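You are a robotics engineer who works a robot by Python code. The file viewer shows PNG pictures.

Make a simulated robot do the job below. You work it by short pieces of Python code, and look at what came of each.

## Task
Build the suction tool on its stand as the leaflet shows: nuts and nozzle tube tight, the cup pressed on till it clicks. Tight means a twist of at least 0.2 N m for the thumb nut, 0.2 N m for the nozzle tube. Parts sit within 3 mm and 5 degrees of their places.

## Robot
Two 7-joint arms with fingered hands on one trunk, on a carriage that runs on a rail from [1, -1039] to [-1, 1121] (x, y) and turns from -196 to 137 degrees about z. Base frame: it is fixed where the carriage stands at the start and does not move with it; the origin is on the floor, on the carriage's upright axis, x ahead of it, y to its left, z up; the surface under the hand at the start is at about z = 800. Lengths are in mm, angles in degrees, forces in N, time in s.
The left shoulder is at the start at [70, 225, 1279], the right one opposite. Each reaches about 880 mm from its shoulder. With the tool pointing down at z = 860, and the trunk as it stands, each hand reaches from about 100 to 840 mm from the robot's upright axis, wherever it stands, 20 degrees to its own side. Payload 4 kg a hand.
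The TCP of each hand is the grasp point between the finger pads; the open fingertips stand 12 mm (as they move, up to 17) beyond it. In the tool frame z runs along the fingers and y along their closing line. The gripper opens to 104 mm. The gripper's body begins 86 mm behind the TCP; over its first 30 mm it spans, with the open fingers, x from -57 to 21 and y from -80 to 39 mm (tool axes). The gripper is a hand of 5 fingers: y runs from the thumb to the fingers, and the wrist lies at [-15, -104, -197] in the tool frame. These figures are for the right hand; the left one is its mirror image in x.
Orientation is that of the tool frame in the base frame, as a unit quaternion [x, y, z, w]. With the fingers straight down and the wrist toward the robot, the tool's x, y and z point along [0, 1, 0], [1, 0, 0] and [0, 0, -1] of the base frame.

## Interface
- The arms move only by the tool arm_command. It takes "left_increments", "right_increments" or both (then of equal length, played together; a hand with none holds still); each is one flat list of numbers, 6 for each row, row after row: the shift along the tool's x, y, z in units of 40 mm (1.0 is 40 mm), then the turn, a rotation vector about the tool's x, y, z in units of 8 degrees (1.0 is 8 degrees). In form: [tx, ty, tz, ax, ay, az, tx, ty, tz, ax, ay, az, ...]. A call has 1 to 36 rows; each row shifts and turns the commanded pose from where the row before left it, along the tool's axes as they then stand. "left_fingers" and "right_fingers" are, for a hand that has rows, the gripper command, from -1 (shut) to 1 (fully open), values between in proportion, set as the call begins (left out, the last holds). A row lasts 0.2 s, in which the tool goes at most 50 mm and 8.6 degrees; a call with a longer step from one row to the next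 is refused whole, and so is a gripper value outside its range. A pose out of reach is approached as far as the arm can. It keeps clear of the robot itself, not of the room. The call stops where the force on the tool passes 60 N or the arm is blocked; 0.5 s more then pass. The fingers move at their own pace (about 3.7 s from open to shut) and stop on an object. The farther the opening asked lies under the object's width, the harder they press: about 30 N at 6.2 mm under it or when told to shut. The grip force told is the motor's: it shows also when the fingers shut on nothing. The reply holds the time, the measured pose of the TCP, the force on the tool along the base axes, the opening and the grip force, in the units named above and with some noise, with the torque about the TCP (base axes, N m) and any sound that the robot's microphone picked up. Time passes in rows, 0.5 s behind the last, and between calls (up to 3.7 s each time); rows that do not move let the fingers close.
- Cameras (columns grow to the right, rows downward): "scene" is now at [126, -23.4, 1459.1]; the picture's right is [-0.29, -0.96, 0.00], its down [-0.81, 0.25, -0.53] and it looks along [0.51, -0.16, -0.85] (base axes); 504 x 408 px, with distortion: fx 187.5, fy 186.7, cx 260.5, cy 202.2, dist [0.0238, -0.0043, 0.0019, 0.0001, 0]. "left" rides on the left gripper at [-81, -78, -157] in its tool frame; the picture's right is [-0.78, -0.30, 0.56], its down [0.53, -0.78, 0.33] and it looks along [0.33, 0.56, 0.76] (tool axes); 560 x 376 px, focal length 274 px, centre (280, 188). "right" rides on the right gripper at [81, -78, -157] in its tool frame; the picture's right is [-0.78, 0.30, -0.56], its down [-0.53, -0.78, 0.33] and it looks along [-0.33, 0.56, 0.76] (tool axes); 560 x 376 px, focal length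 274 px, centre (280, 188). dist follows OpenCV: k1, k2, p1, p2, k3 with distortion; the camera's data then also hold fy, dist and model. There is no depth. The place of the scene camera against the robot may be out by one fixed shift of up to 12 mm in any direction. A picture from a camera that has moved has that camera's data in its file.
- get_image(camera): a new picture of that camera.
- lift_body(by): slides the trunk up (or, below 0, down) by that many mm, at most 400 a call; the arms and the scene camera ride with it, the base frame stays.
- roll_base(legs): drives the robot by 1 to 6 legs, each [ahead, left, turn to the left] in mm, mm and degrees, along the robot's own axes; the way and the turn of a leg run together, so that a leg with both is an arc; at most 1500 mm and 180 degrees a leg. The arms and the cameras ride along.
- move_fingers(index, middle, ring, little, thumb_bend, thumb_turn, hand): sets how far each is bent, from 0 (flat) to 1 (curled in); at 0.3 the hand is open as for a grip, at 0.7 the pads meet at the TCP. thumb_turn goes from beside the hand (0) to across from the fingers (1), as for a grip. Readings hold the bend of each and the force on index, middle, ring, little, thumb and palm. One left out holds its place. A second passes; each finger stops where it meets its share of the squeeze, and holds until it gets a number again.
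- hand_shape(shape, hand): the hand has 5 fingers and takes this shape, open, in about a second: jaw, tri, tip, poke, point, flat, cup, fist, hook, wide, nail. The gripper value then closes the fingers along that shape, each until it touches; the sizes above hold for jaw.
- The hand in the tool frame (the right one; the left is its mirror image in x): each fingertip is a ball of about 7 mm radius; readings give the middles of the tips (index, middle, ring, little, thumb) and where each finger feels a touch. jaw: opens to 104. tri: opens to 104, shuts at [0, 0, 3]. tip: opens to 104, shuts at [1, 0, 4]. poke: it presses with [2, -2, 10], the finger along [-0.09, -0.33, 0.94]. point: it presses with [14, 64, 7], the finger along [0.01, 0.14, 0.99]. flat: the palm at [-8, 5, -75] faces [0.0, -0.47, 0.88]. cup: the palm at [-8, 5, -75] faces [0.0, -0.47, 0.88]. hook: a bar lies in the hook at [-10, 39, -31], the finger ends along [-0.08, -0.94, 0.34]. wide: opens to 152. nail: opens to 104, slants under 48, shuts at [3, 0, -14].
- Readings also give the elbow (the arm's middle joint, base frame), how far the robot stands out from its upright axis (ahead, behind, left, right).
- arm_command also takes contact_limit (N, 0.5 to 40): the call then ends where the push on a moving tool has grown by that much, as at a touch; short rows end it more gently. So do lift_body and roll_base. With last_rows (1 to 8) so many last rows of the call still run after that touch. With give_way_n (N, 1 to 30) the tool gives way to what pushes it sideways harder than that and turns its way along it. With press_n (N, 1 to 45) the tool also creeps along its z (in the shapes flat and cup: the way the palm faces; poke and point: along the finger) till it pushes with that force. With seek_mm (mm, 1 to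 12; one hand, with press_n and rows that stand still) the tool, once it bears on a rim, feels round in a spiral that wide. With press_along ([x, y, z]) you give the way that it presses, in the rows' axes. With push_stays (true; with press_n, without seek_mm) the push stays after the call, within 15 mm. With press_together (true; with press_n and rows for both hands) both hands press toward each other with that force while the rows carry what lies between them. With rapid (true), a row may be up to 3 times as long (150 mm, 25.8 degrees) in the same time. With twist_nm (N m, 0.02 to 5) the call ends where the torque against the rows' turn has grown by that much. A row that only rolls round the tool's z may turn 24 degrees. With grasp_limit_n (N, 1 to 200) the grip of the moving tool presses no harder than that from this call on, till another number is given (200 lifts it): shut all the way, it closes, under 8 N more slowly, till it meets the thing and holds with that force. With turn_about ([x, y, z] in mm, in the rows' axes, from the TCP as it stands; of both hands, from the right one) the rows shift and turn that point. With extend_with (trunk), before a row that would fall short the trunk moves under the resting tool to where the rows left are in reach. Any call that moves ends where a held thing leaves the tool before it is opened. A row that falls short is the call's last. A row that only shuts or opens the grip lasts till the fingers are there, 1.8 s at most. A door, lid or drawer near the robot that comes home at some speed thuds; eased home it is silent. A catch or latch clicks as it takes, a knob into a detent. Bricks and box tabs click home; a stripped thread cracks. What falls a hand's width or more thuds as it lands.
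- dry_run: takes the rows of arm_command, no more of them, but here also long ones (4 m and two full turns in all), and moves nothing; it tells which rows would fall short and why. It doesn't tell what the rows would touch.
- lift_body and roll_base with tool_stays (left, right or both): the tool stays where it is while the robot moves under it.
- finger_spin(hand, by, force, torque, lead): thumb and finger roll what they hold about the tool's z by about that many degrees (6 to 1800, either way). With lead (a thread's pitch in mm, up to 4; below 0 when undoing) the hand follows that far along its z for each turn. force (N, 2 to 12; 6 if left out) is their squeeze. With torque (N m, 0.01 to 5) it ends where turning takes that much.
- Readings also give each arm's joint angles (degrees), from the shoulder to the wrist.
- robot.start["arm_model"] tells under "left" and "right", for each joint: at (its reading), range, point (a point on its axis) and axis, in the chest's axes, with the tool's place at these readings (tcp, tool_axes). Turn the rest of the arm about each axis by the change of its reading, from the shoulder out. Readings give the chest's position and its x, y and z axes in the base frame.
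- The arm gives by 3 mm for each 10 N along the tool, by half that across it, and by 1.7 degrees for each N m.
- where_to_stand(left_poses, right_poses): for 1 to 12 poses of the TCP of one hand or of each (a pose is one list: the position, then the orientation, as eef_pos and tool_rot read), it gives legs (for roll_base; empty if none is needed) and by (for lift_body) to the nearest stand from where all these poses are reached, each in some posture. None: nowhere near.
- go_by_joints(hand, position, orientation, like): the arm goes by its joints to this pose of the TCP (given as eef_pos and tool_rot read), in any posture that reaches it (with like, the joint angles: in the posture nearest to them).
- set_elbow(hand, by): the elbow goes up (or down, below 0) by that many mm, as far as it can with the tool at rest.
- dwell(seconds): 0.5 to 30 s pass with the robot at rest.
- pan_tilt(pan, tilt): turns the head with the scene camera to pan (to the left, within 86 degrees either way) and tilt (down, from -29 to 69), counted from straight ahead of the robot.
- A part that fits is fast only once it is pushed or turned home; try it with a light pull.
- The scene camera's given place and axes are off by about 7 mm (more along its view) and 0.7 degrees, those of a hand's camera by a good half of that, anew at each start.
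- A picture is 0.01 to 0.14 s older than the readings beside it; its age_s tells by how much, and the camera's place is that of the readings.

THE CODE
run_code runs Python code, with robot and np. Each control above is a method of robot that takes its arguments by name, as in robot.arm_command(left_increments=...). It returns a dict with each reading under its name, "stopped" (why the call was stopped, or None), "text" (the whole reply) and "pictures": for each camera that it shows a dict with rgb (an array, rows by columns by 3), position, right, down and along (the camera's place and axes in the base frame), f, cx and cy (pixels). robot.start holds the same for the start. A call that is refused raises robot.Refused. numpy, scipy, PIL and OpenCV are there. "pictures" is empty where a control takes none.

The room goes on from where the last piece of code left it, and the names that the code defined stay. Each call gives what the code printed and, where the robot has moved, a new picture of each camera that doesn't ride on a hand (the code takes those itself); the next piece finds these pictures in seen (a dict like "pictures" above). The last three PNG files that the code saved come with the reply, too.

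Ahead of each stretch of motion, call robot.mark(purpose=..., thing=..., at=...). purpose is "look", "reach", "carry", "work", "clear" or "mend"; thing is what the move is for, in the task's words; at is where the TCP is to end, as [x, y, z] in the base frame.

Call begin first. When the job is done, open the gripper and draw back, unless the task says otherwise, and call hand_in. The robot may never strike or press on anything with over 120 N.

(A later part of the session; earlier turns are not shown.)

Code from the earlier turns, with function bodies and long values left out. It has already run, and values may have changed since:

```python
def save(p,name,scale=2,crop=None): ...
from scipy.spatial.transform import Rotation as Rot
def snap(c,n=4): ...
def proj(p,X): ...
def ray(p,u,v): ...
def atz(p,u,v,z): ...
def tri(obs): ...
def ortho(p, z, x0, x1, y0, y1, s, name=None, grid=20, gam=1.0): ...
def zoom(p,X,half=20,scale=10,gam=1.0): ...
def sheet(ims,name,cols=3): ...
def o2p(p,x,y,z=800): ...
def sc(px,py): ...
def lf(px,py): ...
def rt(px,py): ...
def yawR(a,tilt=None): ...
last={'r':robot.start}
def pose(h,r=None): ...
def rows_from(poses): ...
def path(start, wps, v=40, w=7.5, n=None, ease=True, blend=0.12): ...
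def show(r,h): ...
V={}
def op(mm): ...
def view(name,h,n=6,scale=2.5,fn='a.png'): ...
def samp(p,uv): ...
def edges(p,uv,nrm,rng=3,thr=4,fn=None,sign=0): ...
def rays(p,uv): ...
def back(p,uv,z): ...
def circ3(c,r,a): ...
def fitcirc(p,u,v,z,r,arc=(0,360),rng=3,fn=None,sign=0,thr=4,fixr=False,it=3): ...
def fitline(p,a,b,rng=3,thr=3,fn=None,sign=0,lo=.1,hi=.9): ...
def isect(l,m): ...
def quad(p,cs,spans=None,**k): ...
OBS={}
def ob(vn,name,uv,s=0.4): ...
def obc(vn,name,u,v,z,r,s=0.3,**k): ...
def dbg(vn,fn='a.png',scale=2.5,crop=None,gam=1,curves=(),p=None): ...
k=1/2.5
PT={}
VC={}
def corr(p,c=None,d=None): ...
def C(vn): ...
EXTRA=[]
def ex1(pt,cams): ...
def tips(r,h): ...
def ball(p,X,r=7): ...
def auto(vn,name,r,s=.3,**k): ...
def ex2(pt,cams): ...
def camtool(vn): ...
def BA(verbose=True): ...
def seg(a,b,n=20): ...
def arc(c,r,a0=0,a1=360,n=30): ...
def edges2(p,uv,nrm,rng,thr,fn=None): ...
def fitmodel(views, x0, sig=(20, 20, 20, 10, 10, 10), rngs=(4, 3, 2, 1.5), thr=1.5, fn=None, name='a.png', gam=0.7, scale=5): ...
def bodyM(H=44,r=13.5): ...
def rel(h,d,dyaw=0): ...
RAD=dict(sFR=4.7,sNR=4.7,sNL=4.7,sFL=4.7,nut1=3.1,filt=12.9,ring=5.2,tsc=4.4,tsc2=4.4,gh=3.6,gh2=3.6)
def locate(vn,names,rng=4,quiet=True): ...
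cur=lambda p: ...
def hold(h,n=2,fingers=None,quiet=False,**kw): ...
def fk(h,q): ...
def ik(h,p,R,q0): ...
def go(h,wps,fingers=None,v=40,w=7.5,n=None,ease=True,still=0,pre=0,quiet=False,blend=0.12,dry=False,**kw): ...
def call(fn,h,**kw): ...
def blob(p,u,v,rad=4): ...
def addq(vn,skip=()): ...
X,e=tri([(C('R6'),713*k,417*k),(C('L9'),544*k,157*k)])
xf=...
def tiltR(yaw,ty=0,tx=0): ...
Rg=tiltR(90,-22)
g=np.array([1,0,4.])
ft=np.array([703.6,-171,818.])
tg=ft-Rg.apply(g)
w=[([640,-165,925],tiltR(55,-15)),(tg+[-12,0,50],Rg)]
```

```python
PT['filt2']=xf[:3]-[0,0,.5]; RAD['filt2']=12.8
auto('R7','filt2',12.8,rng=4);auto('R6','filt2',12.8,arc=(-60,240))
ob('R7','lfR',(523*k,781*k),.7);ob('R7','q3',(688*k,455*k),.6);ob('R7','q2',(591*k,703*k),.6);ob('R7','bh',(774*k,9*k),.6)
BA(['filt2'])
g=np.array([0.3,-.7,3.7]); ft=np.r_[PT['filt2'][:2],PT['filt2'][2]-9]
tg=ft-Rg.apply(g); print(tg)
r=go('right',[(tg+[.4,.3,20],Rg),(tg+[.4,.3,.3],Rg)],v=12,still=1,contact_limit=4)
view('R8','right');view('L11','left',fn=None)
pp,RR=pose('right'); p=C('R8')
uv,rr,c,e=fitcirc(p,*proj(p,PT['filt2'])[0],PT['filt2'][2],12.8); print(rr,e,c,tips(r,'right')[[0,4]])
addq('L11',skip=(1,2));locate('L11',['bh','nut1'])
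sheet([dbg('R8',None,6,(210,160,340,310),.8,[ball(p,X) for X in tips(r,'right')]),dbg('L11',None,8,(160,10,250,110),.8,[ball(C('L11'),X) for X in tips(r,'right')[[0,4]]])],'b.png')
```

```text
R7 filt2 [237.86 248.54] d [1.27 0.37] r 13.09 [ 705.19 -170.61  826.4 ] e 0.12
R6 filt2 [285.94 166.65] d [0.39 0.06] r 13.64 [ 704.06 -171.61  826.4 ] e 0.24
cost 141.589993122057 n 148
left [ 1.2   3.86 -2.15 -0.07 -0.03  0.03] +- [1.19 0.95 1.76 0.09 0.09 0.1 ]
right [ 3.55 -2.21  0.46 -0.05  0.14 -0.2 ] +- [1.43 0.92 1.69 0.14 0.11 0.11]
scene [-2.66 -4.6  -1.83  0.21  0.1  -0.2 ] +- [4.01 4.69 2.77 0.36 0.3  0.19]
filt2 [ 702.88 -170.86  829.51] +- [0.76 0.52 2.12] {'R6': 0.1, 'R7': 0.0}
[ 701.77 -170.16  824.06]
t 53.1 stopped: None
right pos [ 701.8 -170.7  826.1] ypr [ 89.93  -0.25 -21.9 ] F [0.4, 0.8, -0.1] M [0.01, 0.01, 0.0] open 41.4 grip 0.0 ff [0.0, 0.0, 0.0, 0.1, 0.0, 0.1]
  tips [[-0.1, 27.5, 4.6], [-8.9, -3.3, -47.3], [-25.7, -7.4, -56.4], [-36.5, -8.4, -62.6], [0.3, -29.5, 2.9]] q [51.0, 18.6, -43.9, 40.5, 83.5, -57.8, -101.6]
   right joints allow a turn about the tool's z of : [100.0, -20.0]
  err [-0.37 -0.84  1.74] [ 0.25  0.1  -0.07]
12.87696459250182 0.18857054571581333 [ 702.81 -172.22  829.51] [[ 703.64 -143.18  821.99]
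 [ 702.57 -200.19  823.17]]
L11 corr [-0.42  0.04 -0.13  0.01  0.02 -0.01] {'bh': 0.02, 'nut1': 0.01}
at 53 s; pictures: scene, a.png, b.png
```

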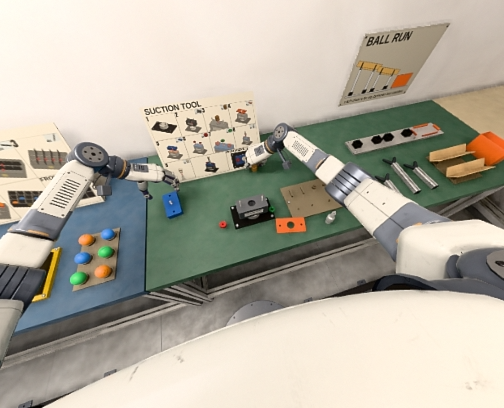

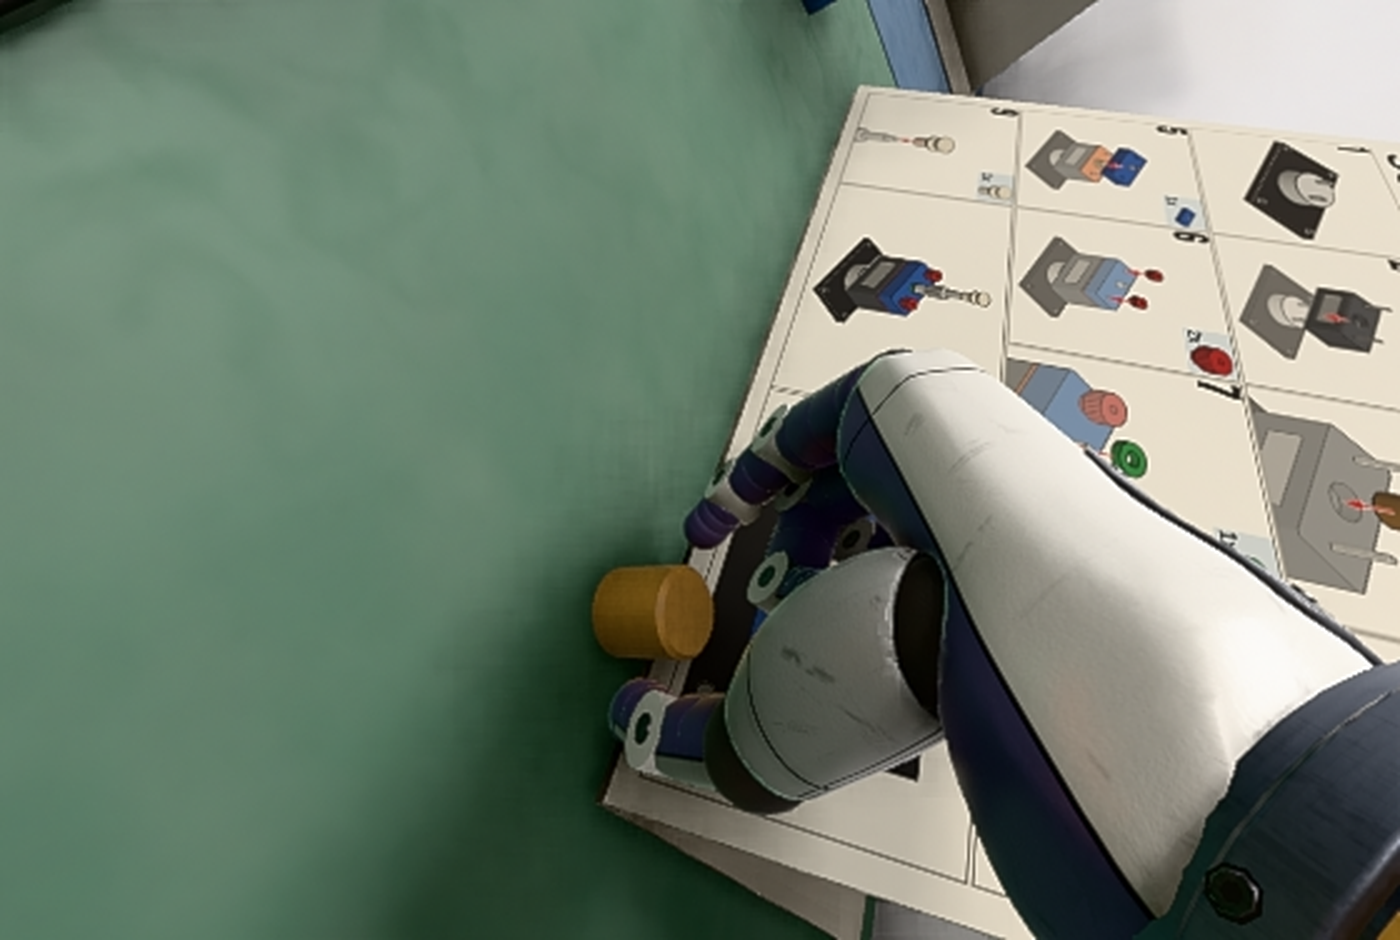

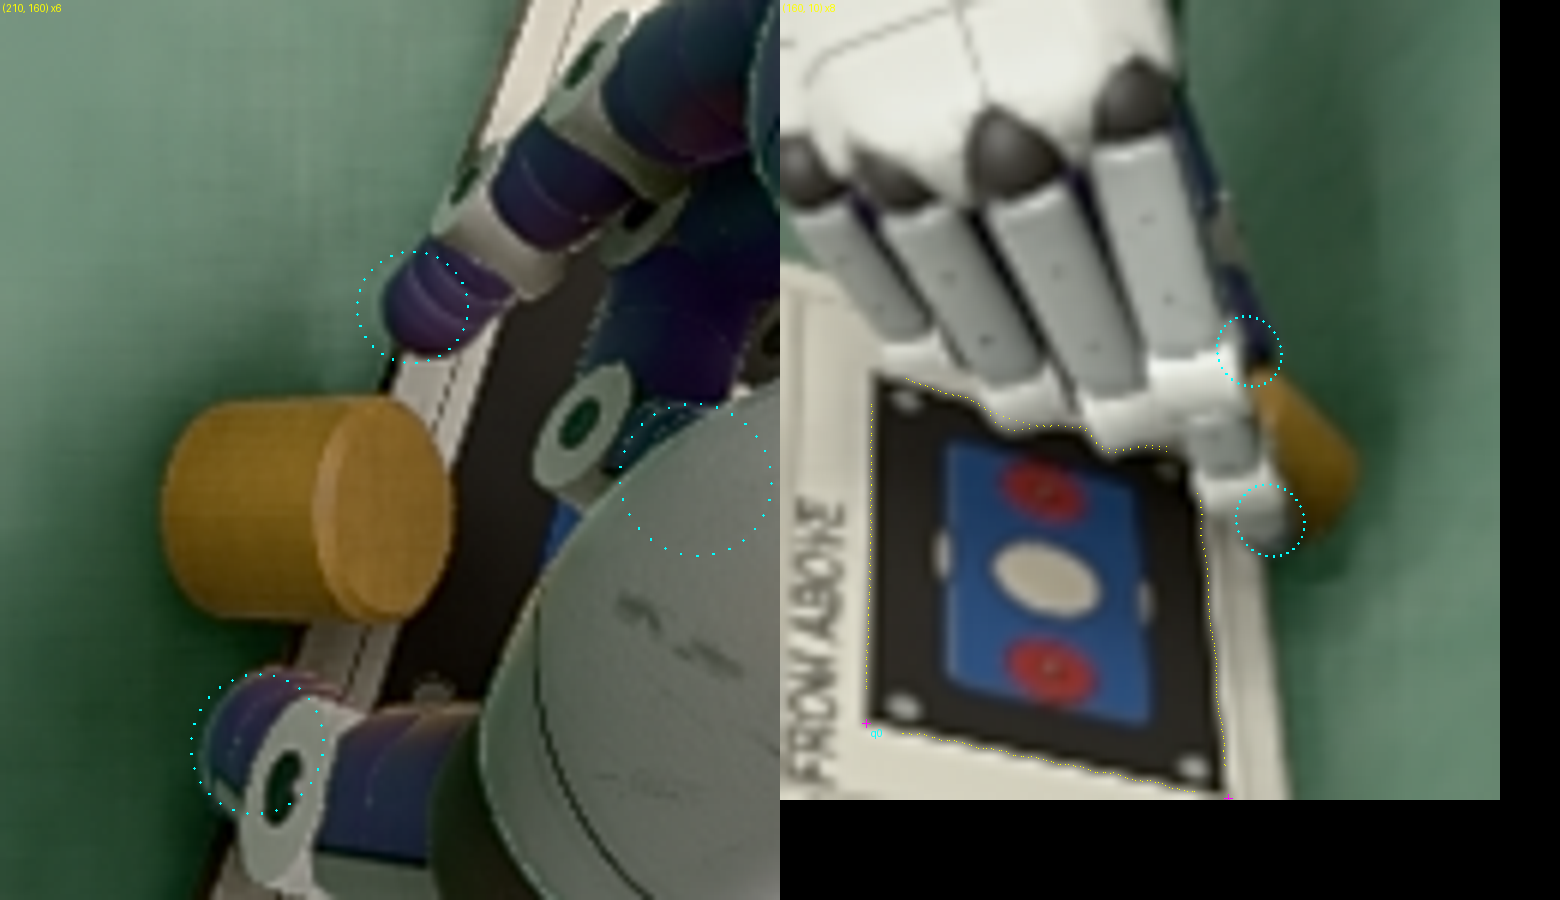

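```python
del OBS[('R7','bh')]
for key in [x for x in OBS if x[0]=='L11']: del OBS[key]
auto('R8','filt2',12.9);ob('R8','lfR',(600*k,801*k),.7)
BA(['filt2','lfR','q2','q3','pk2'])
for v in ['R0','R2','R3','R6','R7','R8']:
    pp,RR=pose('right',V[v]['r']); print(v,RR.inv().apply(C(v)['position']-pp),VC[v])
dx=PT['filt2'][0]-tips(last['r'],'right')[[0,4]].mean(0)[0]; print(dx)
r=go('right',[rel('right',[np.clip(dx,-1,1),0,-5])],n=2,ease=False)
r=hold('right',2,fingers=-1,grasp_limit_n=6)
view('R9','right',fn=None)
r=go('right',[rel('right',[-5,0,18])],v=6,still=1)
view('R10','right',fn=None)
sheet([dbg(v,None,6,(220,180,330,310),.8) for v in('R9','R10')],'b.png')
```

```text
R8 filt2 [274.45 244.99] d [-0.66  1.72] r 12.88 [ 702.81 -172.22  829.51] e 0.18
cost 87.30486735663446 n 149
left [ 1.23  3.65 -2.14 -0.09 -0.03  0.02] +- [1.14 0.91 1.72 0.09 0.09 0.1 ]
right [ 3.76 -2.42  0.52 -0.07  0.14 -0.23] +- [1.4  0.86 1.64 0.14 0.11 0.11]
scene [-2.53 -4.79 -1.8   0.2   0.1  -0.21] +- [4.   4.68 2.75 0.36 0.3  0.19]
filt2 [ 703.29 -171.08  829.35] +- [0.71 0.5  2.  ] {'R6': 0.0, 'R7': 0.2, 'R8': 0.1}
lfR [ 719.56 -218.95  808.62] +- [0.89 0.55 2.03] {'L0': 0.5, 'L1': 0.4, 'L4': 0.1, 'R0': 0.5, 'R2': 1.2, 'R7': 0.8, 'R8': 0.5, 'S0': 0.1}
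pk2 [484.39 -98.86 882.07] +- [0.51 0.57 2.01] {'L6': 0.3, 'L7': 0.1, 'R2': 0.2, 'R6': 0.1}
q2 [ 725.76 -188.99  818.28] +- [0.56 0.45 1.93] {'L0': 0.3, 'L1': 0.2, 'L4': 0.2, 'L5': 0.1, 'L6': 0.1, 'L7': 0.1, 'L8': 0.4, 'L9': 0.1, 'R0': 0.3, 'R2': 0.3, 'R3': 0.4, 'R6': 0.2, 'R7': 0.7}
q3 [725.64 -79.49 818.72] +- [0.46 0.4  1.92] {'L0': 0.1, 'L1': 0.2, 'L4': 0.0, 'L5': 0.1, 'L6': 0.2, 'L7': 0.2, 'L8': 0.1, 'L9': 0.1, 'R0': 0.4, 'R2': 0.2, 'R3': 0.2, 'R6': 0.1, 'R7': 0.6}
R0 [  80.46  -75.06 -160.98] [ 0.06  0.17 -0.02  0.02  0.    0.  ]
R2 [  80.69  -74.26 -162.86] [-0.38  0.09 -0.12 -0.01  0.02 -0.03]
R3 [  82.01  -74.72 -162.1 ] [-0.25 -0.78  0.62 -0.04 -0.01 -0.  ]
R6 [  79.02  -75.47 -162.35] [ 0.43  0.3  -0.66  0.01  0.01  0.04]
R7 [  79.08  -75.28 -160.25] [-0.12 -0.21 -0.02  0.    0.01 -0.01]
R8 [  78.59  -73.24 -159.99] [-0.13  0.44  0.2   0.01 -0.01  0.02]
0.18450336485193475
t 53.8 stopped: None
right pos [ 702.6 -170.3  818.4] ypr [ 89.93  -0.25 -21.9 ] F [0.4, -0.5, 0.7] M [-0.02, 0.0, 0.02] open 41.4 grip 0.0 ff [0.1, 0.0, 0.1, 0.1, 0.0, 0.0]
  tips [[-0.1, 27.5, 4.6], [-8.9, -3.3, -47.3], [-25.7, -7.4, -56.4], [-36.5, -8.4, -62.6], [0.3, -29.5, 2.9]] q [51.2, 17.8, -43.6, 38.4, 83.8, -57.5, -103.3]
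   right joints allow a turn about the tool's z of : [100.0, -20.0]
  err [ 0.24 -0.44 -0.96] [ 0.25  0.1  -0.07]
t 55.6 stopped: None
right pos [ 702.5 -170.3  818.5] ypr [ 89.93  -0.25 -21.9 ] F [-0.6, 0.1, -0.2] M [0.01, 0.0, 0.01] open 19.0 grip 6.2 ff [5.9, 0.0, 0.1, 0.0, 6.0, 0.1]
  tips [[0.0, 15.4, 5.1], [-9.5, -4.1, -52.6], [-25.2, -6.7, -60.9], [-35.9, -8.0, -67.1], [-0.4, -19.6, 2.0]] q [51.2, 17.8, -43.6, 38.4, 83.8, -57.5, -103.2]
   left_mean force : [-0.02, 0.09, -0.17]
   right_mean force : [-0.06, 0.07, 0.03]
   right_touch : [[0.0, 12.1, 4.6], None, None, None, [0.1, -14.0, 3.4]]
   right joints allow a turn about the tool's z of : [100.0, -20.0]
t 57.1 stopped: None
right pos [ 696.4 -169.3  836.7] ypr [ 89.91  -0.13 -21.9 ] F [0.7, 0.1, -0.5] M [-0.02, -0.01, 0.0] open 19.0 grip 6.0 ff [5.6, 0.0, 0.0, 0.0, 5.7, 0.0]
  tips [[0.0, 15.4, 5.1], [-9.2, -2.5, -58.8], [-24.6, -4.6, -65.7], [-36.6, -6.2, -69.9], [-0.4, -19.6, 2.0]] q [50.0, 20.6, -44.1, 45.9, 82.4, -58.4, -97.8]
   right_touch : [[0.8, 11.8, 4.0], None, None, None, [0.3, -13.8, 3.3]]
   right joints allow a turn about the tool's z of : [110.0, -30.0]
  err [-0.96  0.56 -0.66] [ 0.13  0.1  -0.09]
at 57 s; pictures: scene, b.png
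```

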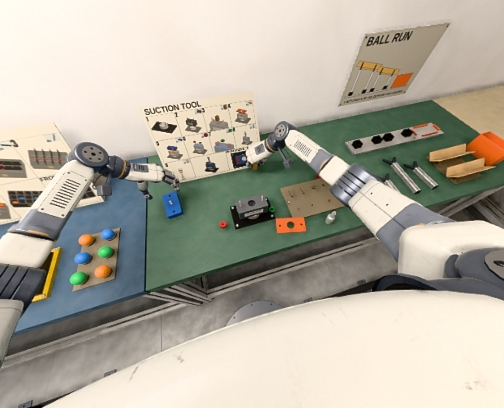

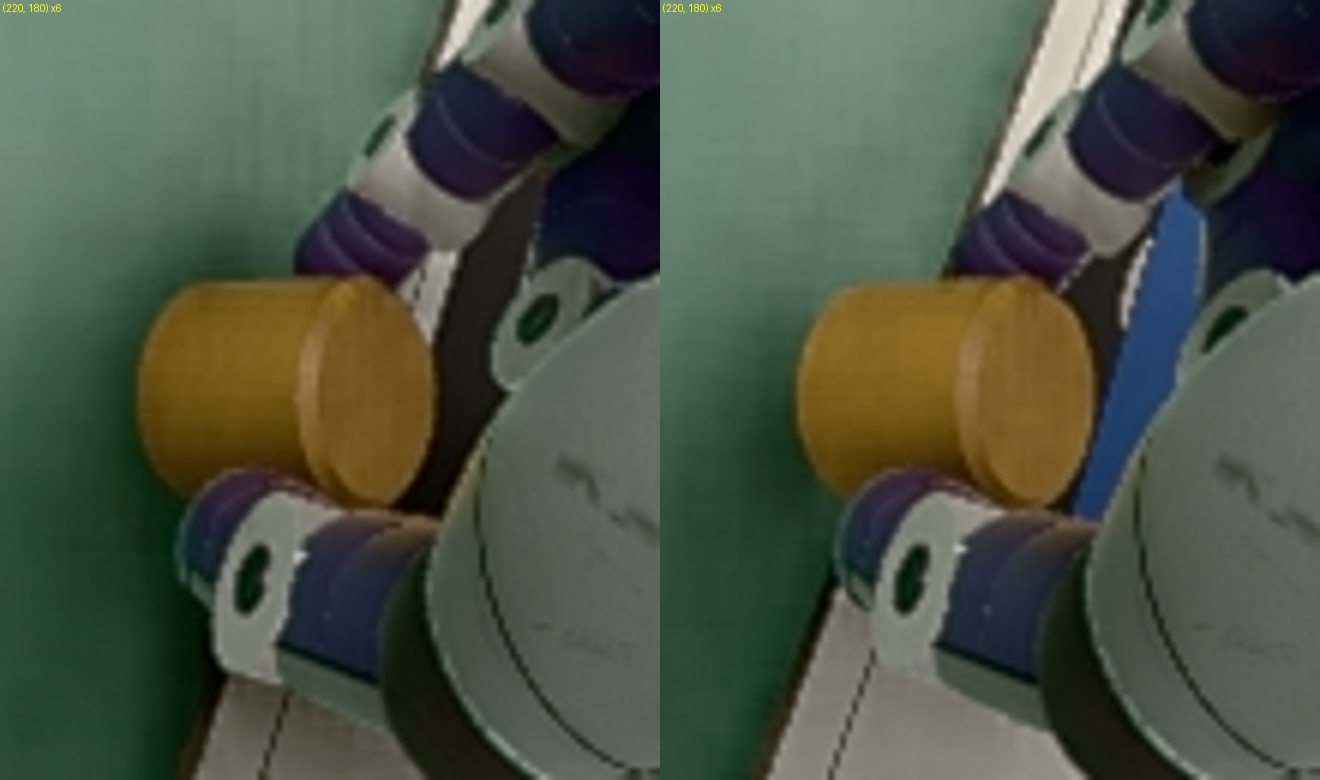

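```python
g=np.array([0.2,-1.1,3.8]); R2_=tiltR(25,-22); pk=PT['pk2']
tg=np.r_[pk[:2],905]-R2_.apply(g)
robot.mark(purpose='carry',thing='bronze filter',at=list(tg))
r=go('right',[([610,-140,885],tiltR(62,-22)),(tg+[35,0,25],R2_),(tg+[0,0,15],R2_),(tg,R2_)],v=20,w=6,still=2)
view('R11','right')
```

```text
t 60.8 stopped: None
right pos [485.1 -97.7 909.3] ypr [ 25.17  -0.32 -21.78] F [-0.2, 0.6, 0.1] M [0.01, 0.02, -0.01] open 19.0 grip 6.3 ff [5.8, 0.0, 0.0, 0.1, 5.7, 0.0]
  tips [[0.0, 15.4, 5.1], [-9.2, -2.5, -58.8], [-24.6, -4.6, -65.7], [-36.6, -6.2, -69.9], [-0.4, -19.6, 2.0]] q [22.5, 23.2, -49.4, 118.6, -1.4, -89.0, 20.6]
   left_mean force : [0.06, -0.46, 0.03]
   right_mean force : [0.37, -0.06, -0.88]
   right_touch : [[0.4, 11.7, 3.9], None, None, None, [0.1, -14.6, 3.2]]
   right joints allow a turn about the tool's z of : [80.0, -230.0]
  err [ 0.23 -0.43  0.7 ] [ 0.33 -0.19  0.17]
at 61 s; pictures: scene, a.png
```

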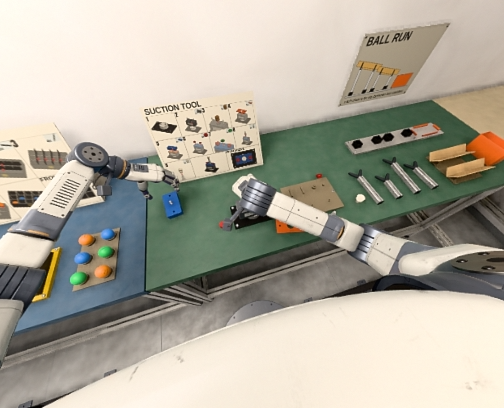

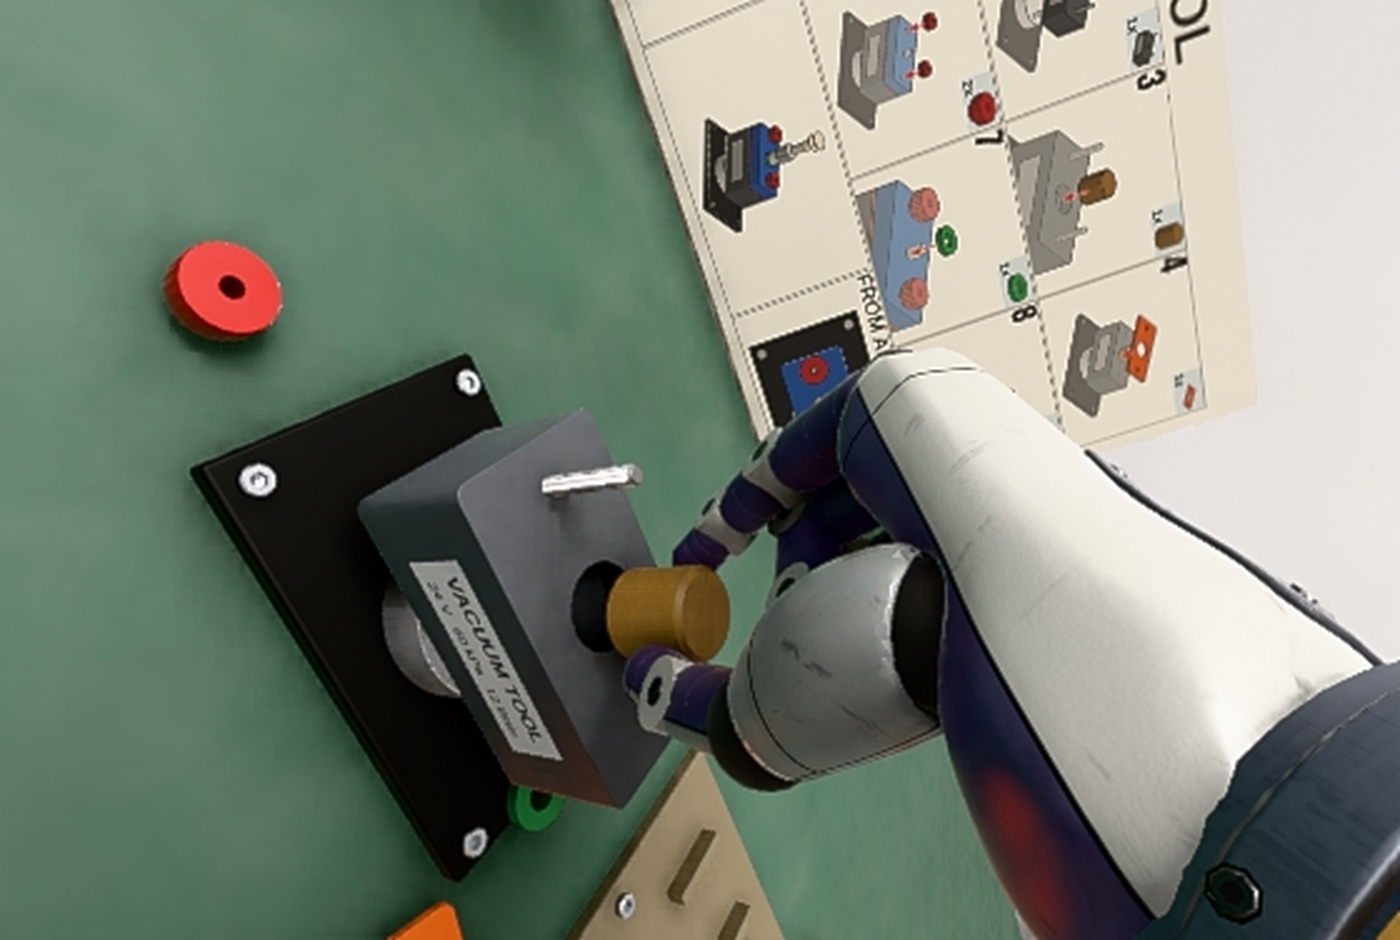

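```python
for n in ['sNL','sFL','sNR','nut1','tsc']: auto('R11',n,RAD[n],rng=4,s=.4)
auto('R11','pk2',13.5,arc=(70,250),fixr=True,s=.4)
ob('R11','q3',(750*k,346*k),.6);ob('R11','q0',(858*k,310*k),.6)
auto('R9','filt2',12.9)
BA(['pk2','filt2','filt','flange'])
del OBS[('R9','filt2')]; VC.pop('R9')
def camM(p): return np.stack([p['right'],p['down'],p['along']],1)
def carry(X,v1,v2):
    a,b=C(v1),C(v2); return b['position']+camM(b)@camM(a).T@(X-a['position'])
def cylM(p,c,r,zt,zb,tarc=(0,360),barc=(-80,80),sides=(1,1)):
    d=p['position']-np.array(c[:3]); a=np.degrees(np.arctan2(d[1],d[0])); h=np.degrees(np.arccos(r/np.hypot(*d[:2])))
    m=[arc([0,0,zt],r,a+tarc[0],a+tarc[1]),arc([0,0,zb],r,a+barc[0],a+barc[1],20)]
    for s,on in zip((-1,1),sides):
        e=np.array([np.cos(np.radians(a+s*h)),np.sin(np.radians(a+s*h)),0])*r
        if on: m.append(seg(e+[0,0,zt],e+[0,0,zb],10))
    return m
f2=PT['filt2']
x8=fitmodel([(C('R8'),cylM(C('R8'),f2,13,-1,-23))],[*f2,0,0,0],sig=(20,20,.01,.1,.1,.1),scale=8,name='b.png')
x9=fitmodel([(C('R9'),cylM(C('R9'),f2,13,-1,-23,barc=(-80,40),sides=(1,0)))],[*f2,0,0,0],sig=(20,20,.01,.1,.1,.1),scale=8,name='b.png')
X=carry(x9[:3],'R9','R11'); print('carried',X,X-PT['pk2'])
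x=fitmodel([(C('R11'),cylM(C('R11'),X,13,-1,-23,barc=(-80,40),sides=(1,0)))],[*X,0,0,0],sig=(20,20,20,.1,5,5),scale=8); print(x[:3]-PT['pk2'])
pp,RR=pose('right'); print('pinch',pp+RR.apply(g)-PT['pk2'])
for v in ['R8','R9','R11']:
    pp,RR=pose('right',V[v]['r']); print(v,RR.inv().apply(C(v)['position']-pp),VC.get(v))
```

```text
R11 sNL [103.48 191.97] d [0.29 0.18] r 4.47 [444.6  -28.3  817.55] e 0.08
R11 sFL [187.57 152.88] d [ 0.19 -0.19] r 4.63 [524.75 -28.17 817.52] e 0.14
R11 sNR [190.29 337.19] d [0.41 0.27] r 4.53 [ 444.63 -168.88  817.44] e 0.15
R11 nut1 [ 92.94 114.96] d [ 0.17 -0.12] r 3.20 [463.45  22.16 820.16] e 0.01
R11 tsc [250.86 362.5 ] d [-0.32 -0.35] r 4.58 [ 484.16 -252.54  815.97] e 0.29
R11 pk2 [241.67 242.62] d [ 0.29 -0.06] r 13.50 [484.68 -99.   882.07] e 0.10
R9 filt2 [281.64 245.48] d [0.73 2.01] r 13.12 [ 704.68 -171.83  829.35] e 0.19
cost 93.63209631578253 n 158
left [ 1.11  3.49 -2.13 -0.09 -0.04  0.01] +- [0.99 0.77 1.5  0.08 0.09 0.09]
right [ 3.83 -2.85  0.58 -0.1   0.14 -0.26] +- [1.18 0.74 1.39 0.13 0.09 0.1 ]
scene [-2.47 -4.9  -1.65  0.21  0.09 -0.21] +- [3.98 4.67 2.62 0.36 0.3  0.19]
filt [ 591.04 -174.57  828.68] +- [0.5  0.43 1.61] {'L0': 0.2, 'L1': 0.2, 'L4': 0.0, 'L5': 0.1, 'L6': 0.1, 'L7': 0.1, 'R0': 0.2, 'R2': 0.1, 'R3': 0.2, 'S0': 0.3}
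filt2 [ 703.51 -171.07  829.48] +- [0.67 0.48 1.65] {'R6': 0.0, 'R7': 0.3, 'R8': 0.1, 'R9': 0.1}
flange [484.64 -98.33 834.63] +- [0.49 0.57 1.69] {'L0': 0.1, 'L1': 0.1, 'S0': 0.1}
pk2 [484.62 -98.81 882.16] +- [0.49 0.51 1.65] {'L6': 0.3, 'L7': 0.1, 'R11': 0.1, 'R2': 0.2, 'R6': 0.1}
fit [ 704.17 -170.7   829.48   -0.      0.01   -0.08] +- [0.1  0.07 0.01 0.1  0.1  0.1 ] med 0.28 70
fit [ 704.41 -171.72  829.48    0.      0.02   -0.01] +- [0.08 0.08 0.01 0.1  0.1  0.1 ] med 0.22 58
carried [483.05 -99.68 919.86] [-1.57 -0.86 37.71]
fit [479.75 -97.5  923.49   0.     1.3    0.43] +- [0.38 0.27 0.38 0.1  0.37 0.33] med 0.17 60
[-4.87  1.31 41.33]
pinch [ 0.02 -0.46 23.54]
R8 [  78.51  -73.09 -160.12] [ 0.09  0.2   0.29  0.01 -0.01  0.01]
R9 [  77.81  -73.89 -161.58] None
R11 [  78.88  -74.55 -161.88] [ 0.07 -0.1  -0.22 -0.01  0.02 -0.01]
at 61 s; pictures: b.png, a.png
```

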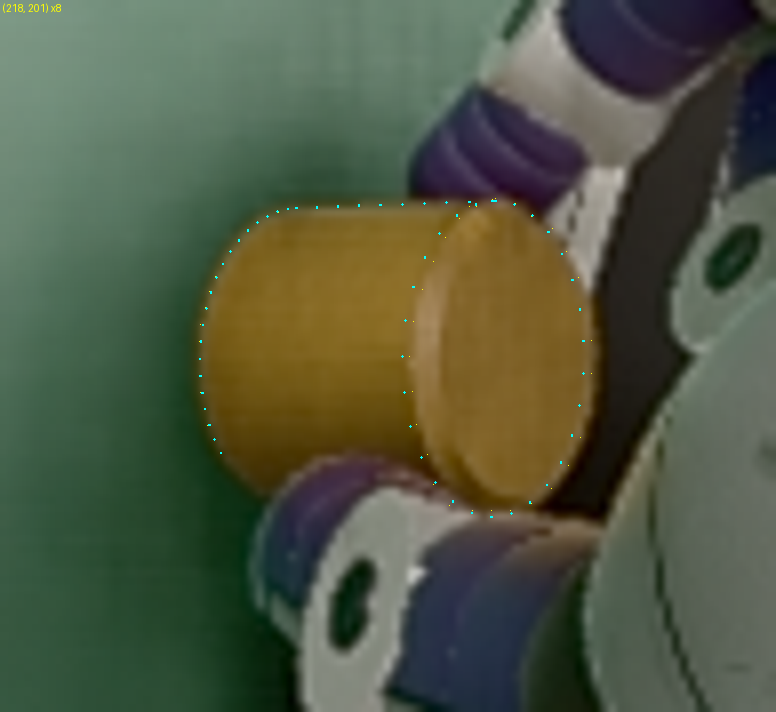

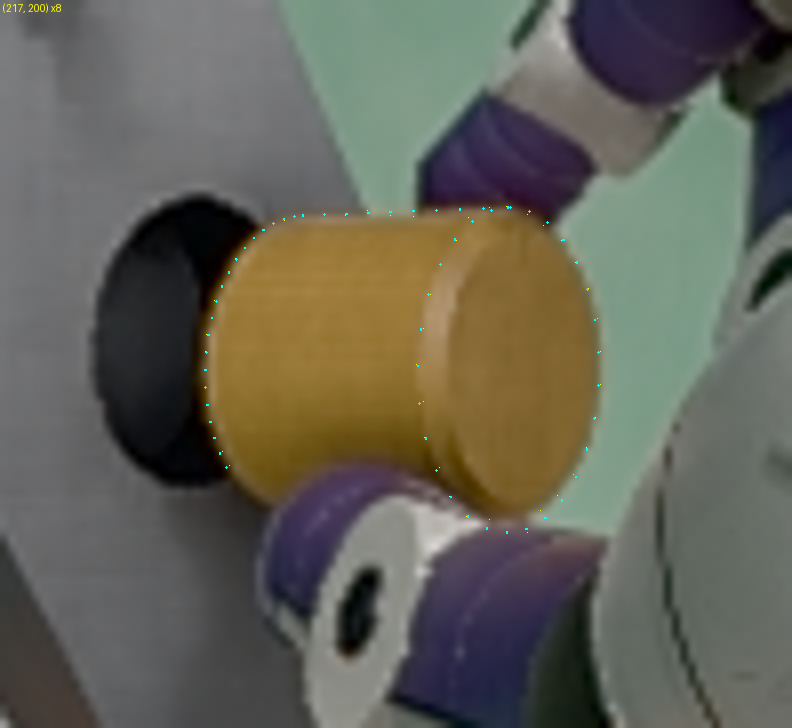

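```python
r=go('right',[rel('right',[1.15,1.15,-4]),rel('right',[1.15,1.15,-17])],v=3,contact_limit=2.5)
view('R12','right',fn=None)
locate('R12',['sNL','sFL','sNR','nut1'])
X=carry(x9[:3],'R9','R12'); print('carried',X-PT['pk2'])
pp,RR=pose('right'); print('pinch',pp+RR.apply(g)-PT['pk2'])
sheet([dbg(v,None,7,(205,195,310,305),.7) for v in('R11','R12')],'a.png')
```

```text
t 62.7 stopped: None
right pos [486.  -94.6 891.4] ypr [ 25.14  -0.16 -21.74] F [0.5, 0.0, -0.9] M [0.0, 0.01, 0.0] open 19.0 grip 6.0 ff [5.7, 0.0, 0.0, 0.0, 5.6, 0.1]
  tips [[0.0, 15.4, 5.1], [-9.2, -2.5, -58.8], [-24.6, -4.6, -65.7], [-36.6, -6.2, -69.9], [-0.4, -19.6, 2.0]] q [21.4, 23.1, -50.1, 116.4, -2.6, -86.3, 21.3]
   right_touch : [[-0.9, 12.2, 4.7], None, None, None, [-0.2, -13.3, 3.6]]
   right joints allow a turn about the tool's z of : [80.0, -230.0]
  err [-0.02  1.52 -0.2 ] [ 0.3  -0.04  0.14]
R12 corr [ 0.02  0.14  0.51 -0.03 -0.01  0.02] {'sNL': 0.09, 'sFL': 0.06, 'sNR': 0.08, 'nut1': 0.07}
carried [-0.31  1.18 20.75]
pinch [0.91 2.64 5.64]
at 63 s; pictures: scene, a.png
```

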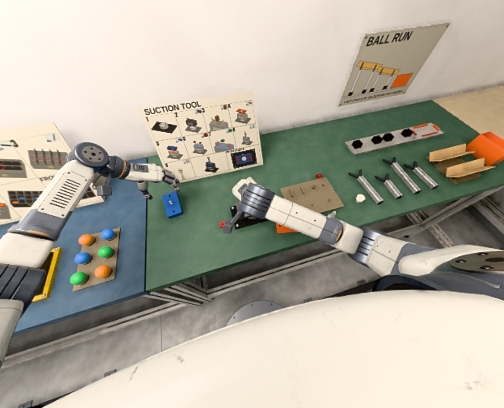

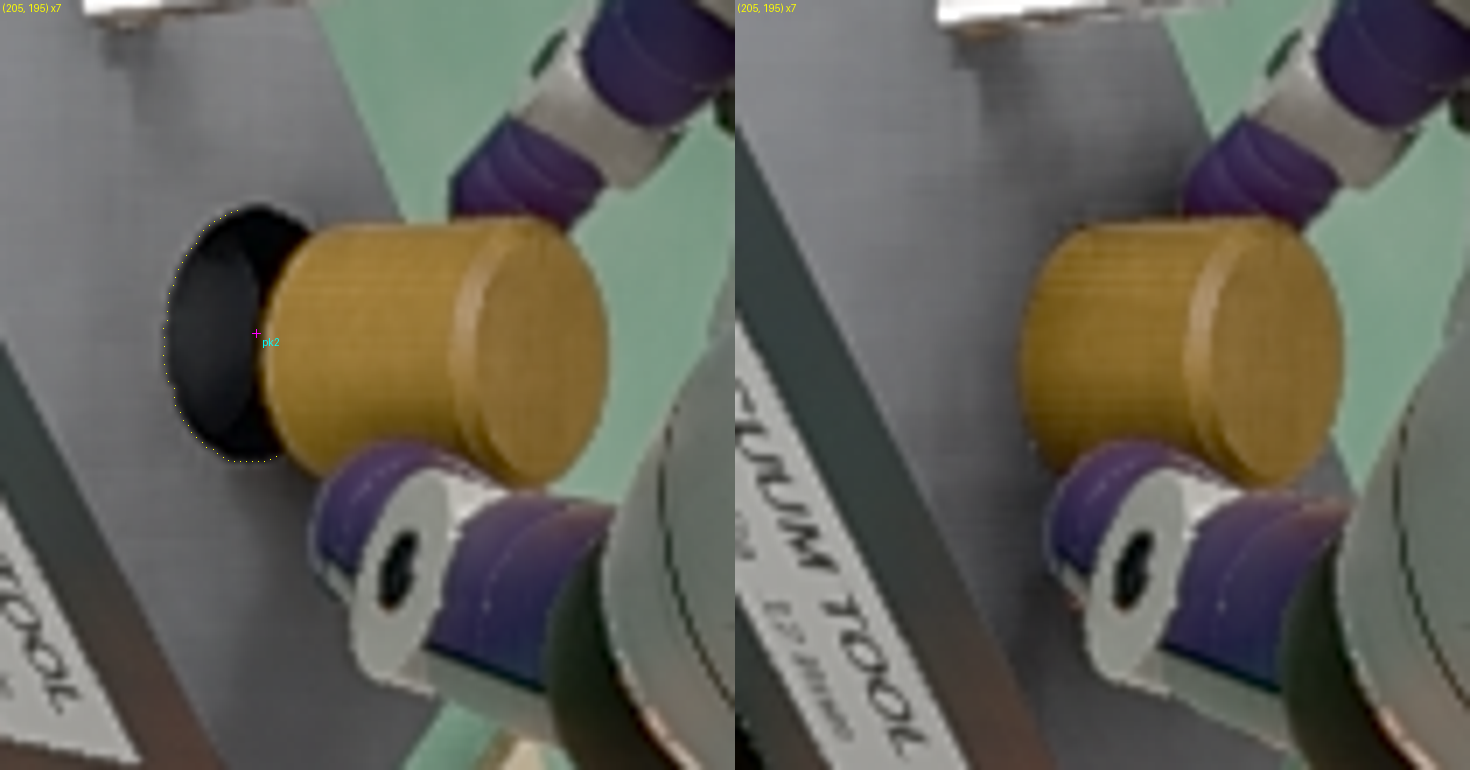

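```python
r=go('right',[rel('right',[0,-.4,-7])],v=1.5,ease=False,contact_limit=2.5)
view('R13','right',fn=None)
locate('R13',['sNL','sFL','sNR','nut1'])
X=carry(x9[:3],'R9','R13'); print('carried',X-PT['pk2'])
pp,RR=pose('right'); print('pinch',pp+RR.apply(g)-PT['pk2'],tips(r,'right')[[0,4]])
robot.mark(purpose='clear',thing='bronze filter',at=[486,-96,945])
r=go('right',[rel('right',[0,0,2])],n=2,ease=False,fingers=op(40),quiet=True)
r=go('right',[rel('right',[0,0,55])],v=30)
view('R14','right',fn=None)
sheet([dbg(v,None,4,(150,170,310,330),.7) for v in('R13','R14')],'a.png')
locate('R14',['sNL','sFL','sNR','nut1'])
p=C('R14')
for h in (11,12,13,14): print(h,fitcirc(p,*proj(p,PT['pk2']+[0,0,12])[0],PT['pk2'][2]+h,12.9)[2]-PT['pk2'])
```

```text
t 63.9 stopped: stopped in row 3 (right hand): the force on the tool changed by as much as was asked; the commanded pose now lies on the row's line, as far along as the tool got
right pos [484.9 -95.9 891.3] ypr [ 25.14  -0.16 -21.74] F [0.2, 0.2, -0.2] M [0.0, 0.02, 0.02] open 19.0 grip 5.6 ff [5.8, 0.0, 0.1, 0.1, 6.1, 0.1]
  tips [[0.0, 15.4, 5.1], [-9.2, -2.5, -58.8], [-24.6, -4.6, -65.7], [-36.6, -6.2, -69.9], [-0.4, -19.6, 2.0]] q [21.3, 23.1, -50.1, 116.2, -2.7, -86.1, 21.3]
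   right_touch : [[0.4, 12.1, 4.1], None, None, None, [-0.5, -14.9, 3.9]]
   right joints allow a turn about the tool's z of : [80.0, -230.0]
   stopped in row 3 (right hand) : the force on the tool changed by as much as was asked; the commanded pose now lies on the row's line, as far along as the tool got
  err [-1.12  0.62  6.7 ] [ 0.3  -0.04  0.14]
R13 corr [-0.09 -0.66  0.97 -0.09 -0.02  0.05] {'sNL': 0.18, 'sFL': 0.11, 'sNR': 0.2, 'nut1': 0.15}
carried [-0.44  1.51 18.96]
pinch [-0.19  1.34  5.54] [[ 499.66  -91.06  886.61]
 [ 467.63 -105.23  889.53]]
t 66.8 stopped: None
right pos [485.2 -96.6 947.7] ypr [ 25.17  -0.32 -21.78] F [0.7, -0.2, -0.6] M [0.01, 0.02, -0.05] open 39.2 grip 0.2 ff [0.0, 0.0, 0.0, 0.0, 0.0, 0.2]
  tips [[-0.5, 26.3, 4.5], [-7.7, -3.5, -47.0], [-25.2, -7.4, -55.6], [-35.7, -8.8, -61.6], [-0.2, -27.9, 2.9]] q [25.4, 21.6, -47.4, 121.9, 1.0, -95.3, 18.4]
   right joints allow a turn about the tool's z of : [80.0, -230.0]
  err [ 0.3 -0.7 -0.6] [ 0.03 -0.16  0.03]
R14 corr [-0.28  0.47  0.78 -0.04  0.    0.02] {'sNL': 0.32, 'sFL': 0.11, 'sNR': 0.22, 'nut1': 0.08}
11 [ 1.02 -0.79 11.  ]
12 [ 0.31 -0.27 12.  ]
13 [-0.4   0.27 13.  ]
14 [-1.12  0.79 14.  ]
at 67 s; pictures: scene, a.png
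```

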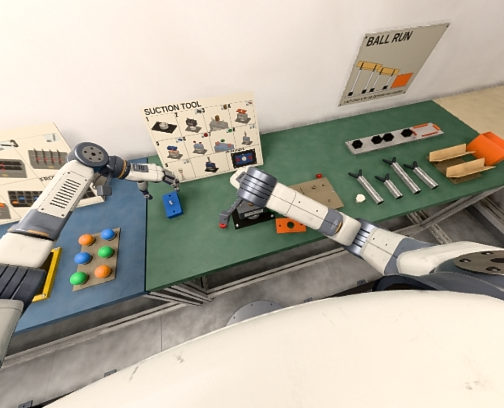

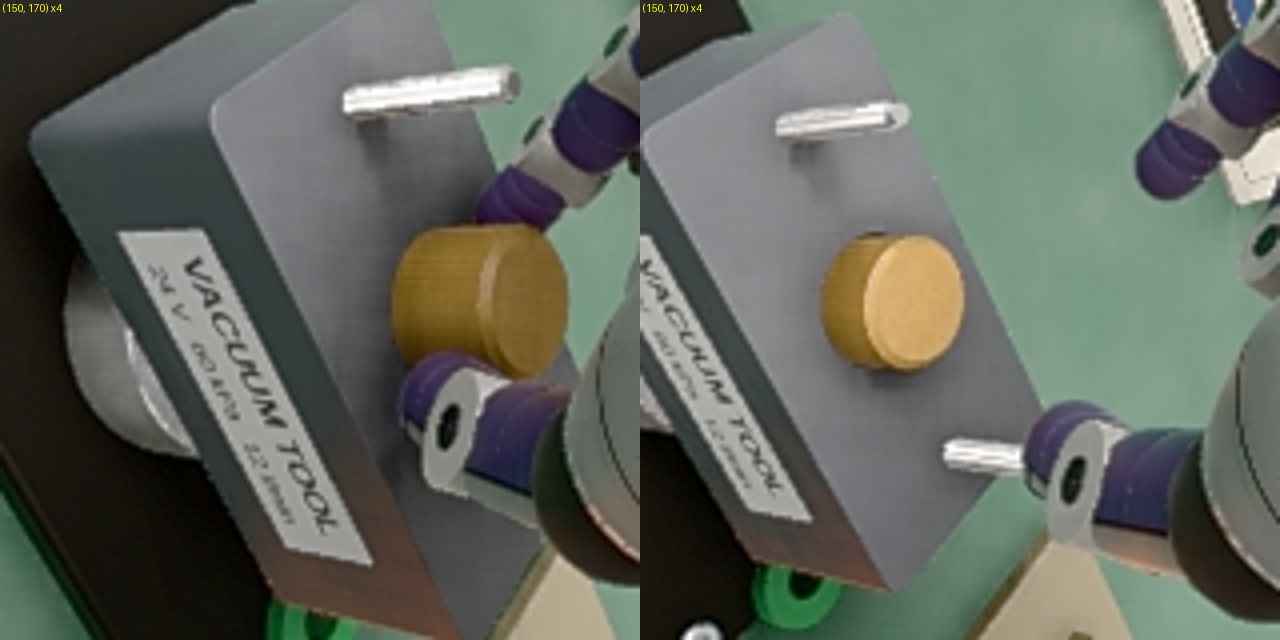

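```python
def ex3(pt,cams): return [(pt['pk2'][2]-880.5)/1.0]
EXTRA.append(ex3)
BA(['pk2','flange','gh','gh2','tsc','ring','nut1','sFL','bh','filt'])
def rect(a=28,b=55,z=0,m=4,n=20): return [seg([a,-b+m,z],[a,b-m,z],n),seg([-a,-b+m,z],[-a,b-m,z],n),seg([-a+m,-b,z],[a-m,-b,z],n),seg([-a+m,b,z],[a-m,b,z],n)]
gM=rect()+[arc([0,40,0],3.6,n=16),arc([0,-40,0],3.6,n=16),arc([0,0,0],14.5)]
c=(PT['gh']+PT['gh2'])/2
xg=fitmodel([(C(v),gM) for v in('L4','L7','R0','S0')],[*c,-14,0,0],rngs=(5,4,3,2,1.5),scale=3,gam=.8)
Rgk=Rot.from_euler('ZYX',xg[3:],degrees=True)
for s in ([28,55],[28,-55],[-28,-55],[-28,55],[28,0],[-28,0]): print(s,xg[:3]+Rgk.apply([*s,0]))
# tray corners
print(tri([(C('L4'),1049*k,215*k),(C('L7'),1072*k,311*k),(C('R0'),272*k,347*k),(C('R3'),805*k,803*k)]))
sheet([zoom(V['L4'],(490,300),60,5,.7),zoom(V['R0'],(35,235),45,6,.7),zoom(V['R11'],(175,360),25,10,.7),zoom(V['L7'],(535,245),25,10,.7)],'b.png',2)
```

```text
cost 98.87769931694142 n 169
left [ 1.89  3.93 -1.23 -0.08 -0.06 -0.01] +- [0.68 0.61 0.9  0.08 0.08 0.08]
right [ 3.15 -2.52  1.17 -0.09  0.16 -0.29] +- [0.72 0.67 0.85 0.11 0.09 0.09]
scene [-2.5  -4.48 -0.67  0.2   0.09 -0.23] +- [3.97 4.65 2.25 0.36 0.3  0.18]
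bh [570.27 192.38 822.84] +- [0.55 0.5  1.01] {'L0': 0.1, 'L1': 0.1, 'L8': 0.1, 'L9': 0.0, 'S0': 0.2}
filt [ 591.09 -174.57  827.52] +- [0.47 0.4  0.86] {'L0': 0.2, 'L1': 0.2, 'L4': 0.0, 'L5': 0.1, 'L6': 0.1, 'L7': 0.1, 'R0': 0.2, 'R2': 0.1, 'R3': 0.2, 'S0': 0.3}
flange [484.67 -98.37 833.44] +- [0.46 0.53 1.  ] {'L0': 0.1, 'L1': 0.1, 'S0': 0.2}
gh [ 379.98 -263.91  810.93] +- [0.74 0.88 3.16] {'R0': 0.0, 'S0': 0.1}
gh2 [ 399.41 -184.1   809.23] +- [0.56 0.61 3.88] {'L4': 0.1, 'L5': 0.0, 'L6': 0.0, 'L7': 0.1, 'S0': 0.0}
nut1 [463.44  22.02 819.17] +- [0.46 0.5  0.84] {'L1': 0.1, 'L2': 0.1, 'L3': 0.1, 'L4': 0.1, 'L5': 0.1, 'L6': 0.1, 'L8': 0.1, 'L9': 0.0, 'R11': 0.1, 'R12': 0.0, 'R13': 0.1, 'R14': 0.0, 'S0': 0.1}
pk2 [484.59 -98.84 880.94] +- [0.46 0.47 0.82] {'L6': 0.2, 'L7': 0.1, 'R11': 0.1, 'R2': 0.2, 'R6': 0.1}
ring [ 472.64 -176.37  818.39] +- [0.59 0.5  1.27] {'L4': 0.0, 'L5': 0.1, 'L6': 0.1, 'L7': 0.1, 'R0': 0.2, 'S0': 0.0}
sFL [524.6  -28.28 816.49] +- [0.42 0.43 0.83] {'L0': 0.1, 'L1': 0.2, 'L2': 0.1, 'L3': 0.1, 'R11': 0.1, 'R12': 0.1, 'R13': 0.2, 'R14': 0.1, 'R6': 0.2, 'S0': 0.3}
tsc [ 484.75 -253.38  814.4 ] +- [0.62 0.54 1.02] {'L4': 0.1, 'L5': 0.1, 'L6': 0.3, 'L7': 0.0, 'R0': 0.2, 'R11': 0.3, 'S0': 0.3}
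fit [ 389.69 -223.8   811.58  -13.77  -10.      1.16] +- [0.04 0.03 0.23 0.07 0.52 0.43] med 0.24 346
[28, 55] [ 429.38 -176.91  817.54]
[28, -55] [ 403.57 -283.82  815.35]
[-28, -55] [ 350.   -270.69  805.63]
[-28, 55] [ 375.81 -163.78  807.82]
[28, 0] [ 416.47 -230.36  816.44]
[-28, 0] [ 362.91 -217.23  806.72]
(array([ 563.49, -244.12,  810.17]), [array([ 0.5, -0.4]), array([-0.2,  0.1]), array([-0.5,  0.3]), array([ 0.4, -1. ])])
at 67 s; pictures: a.png, b.png
```

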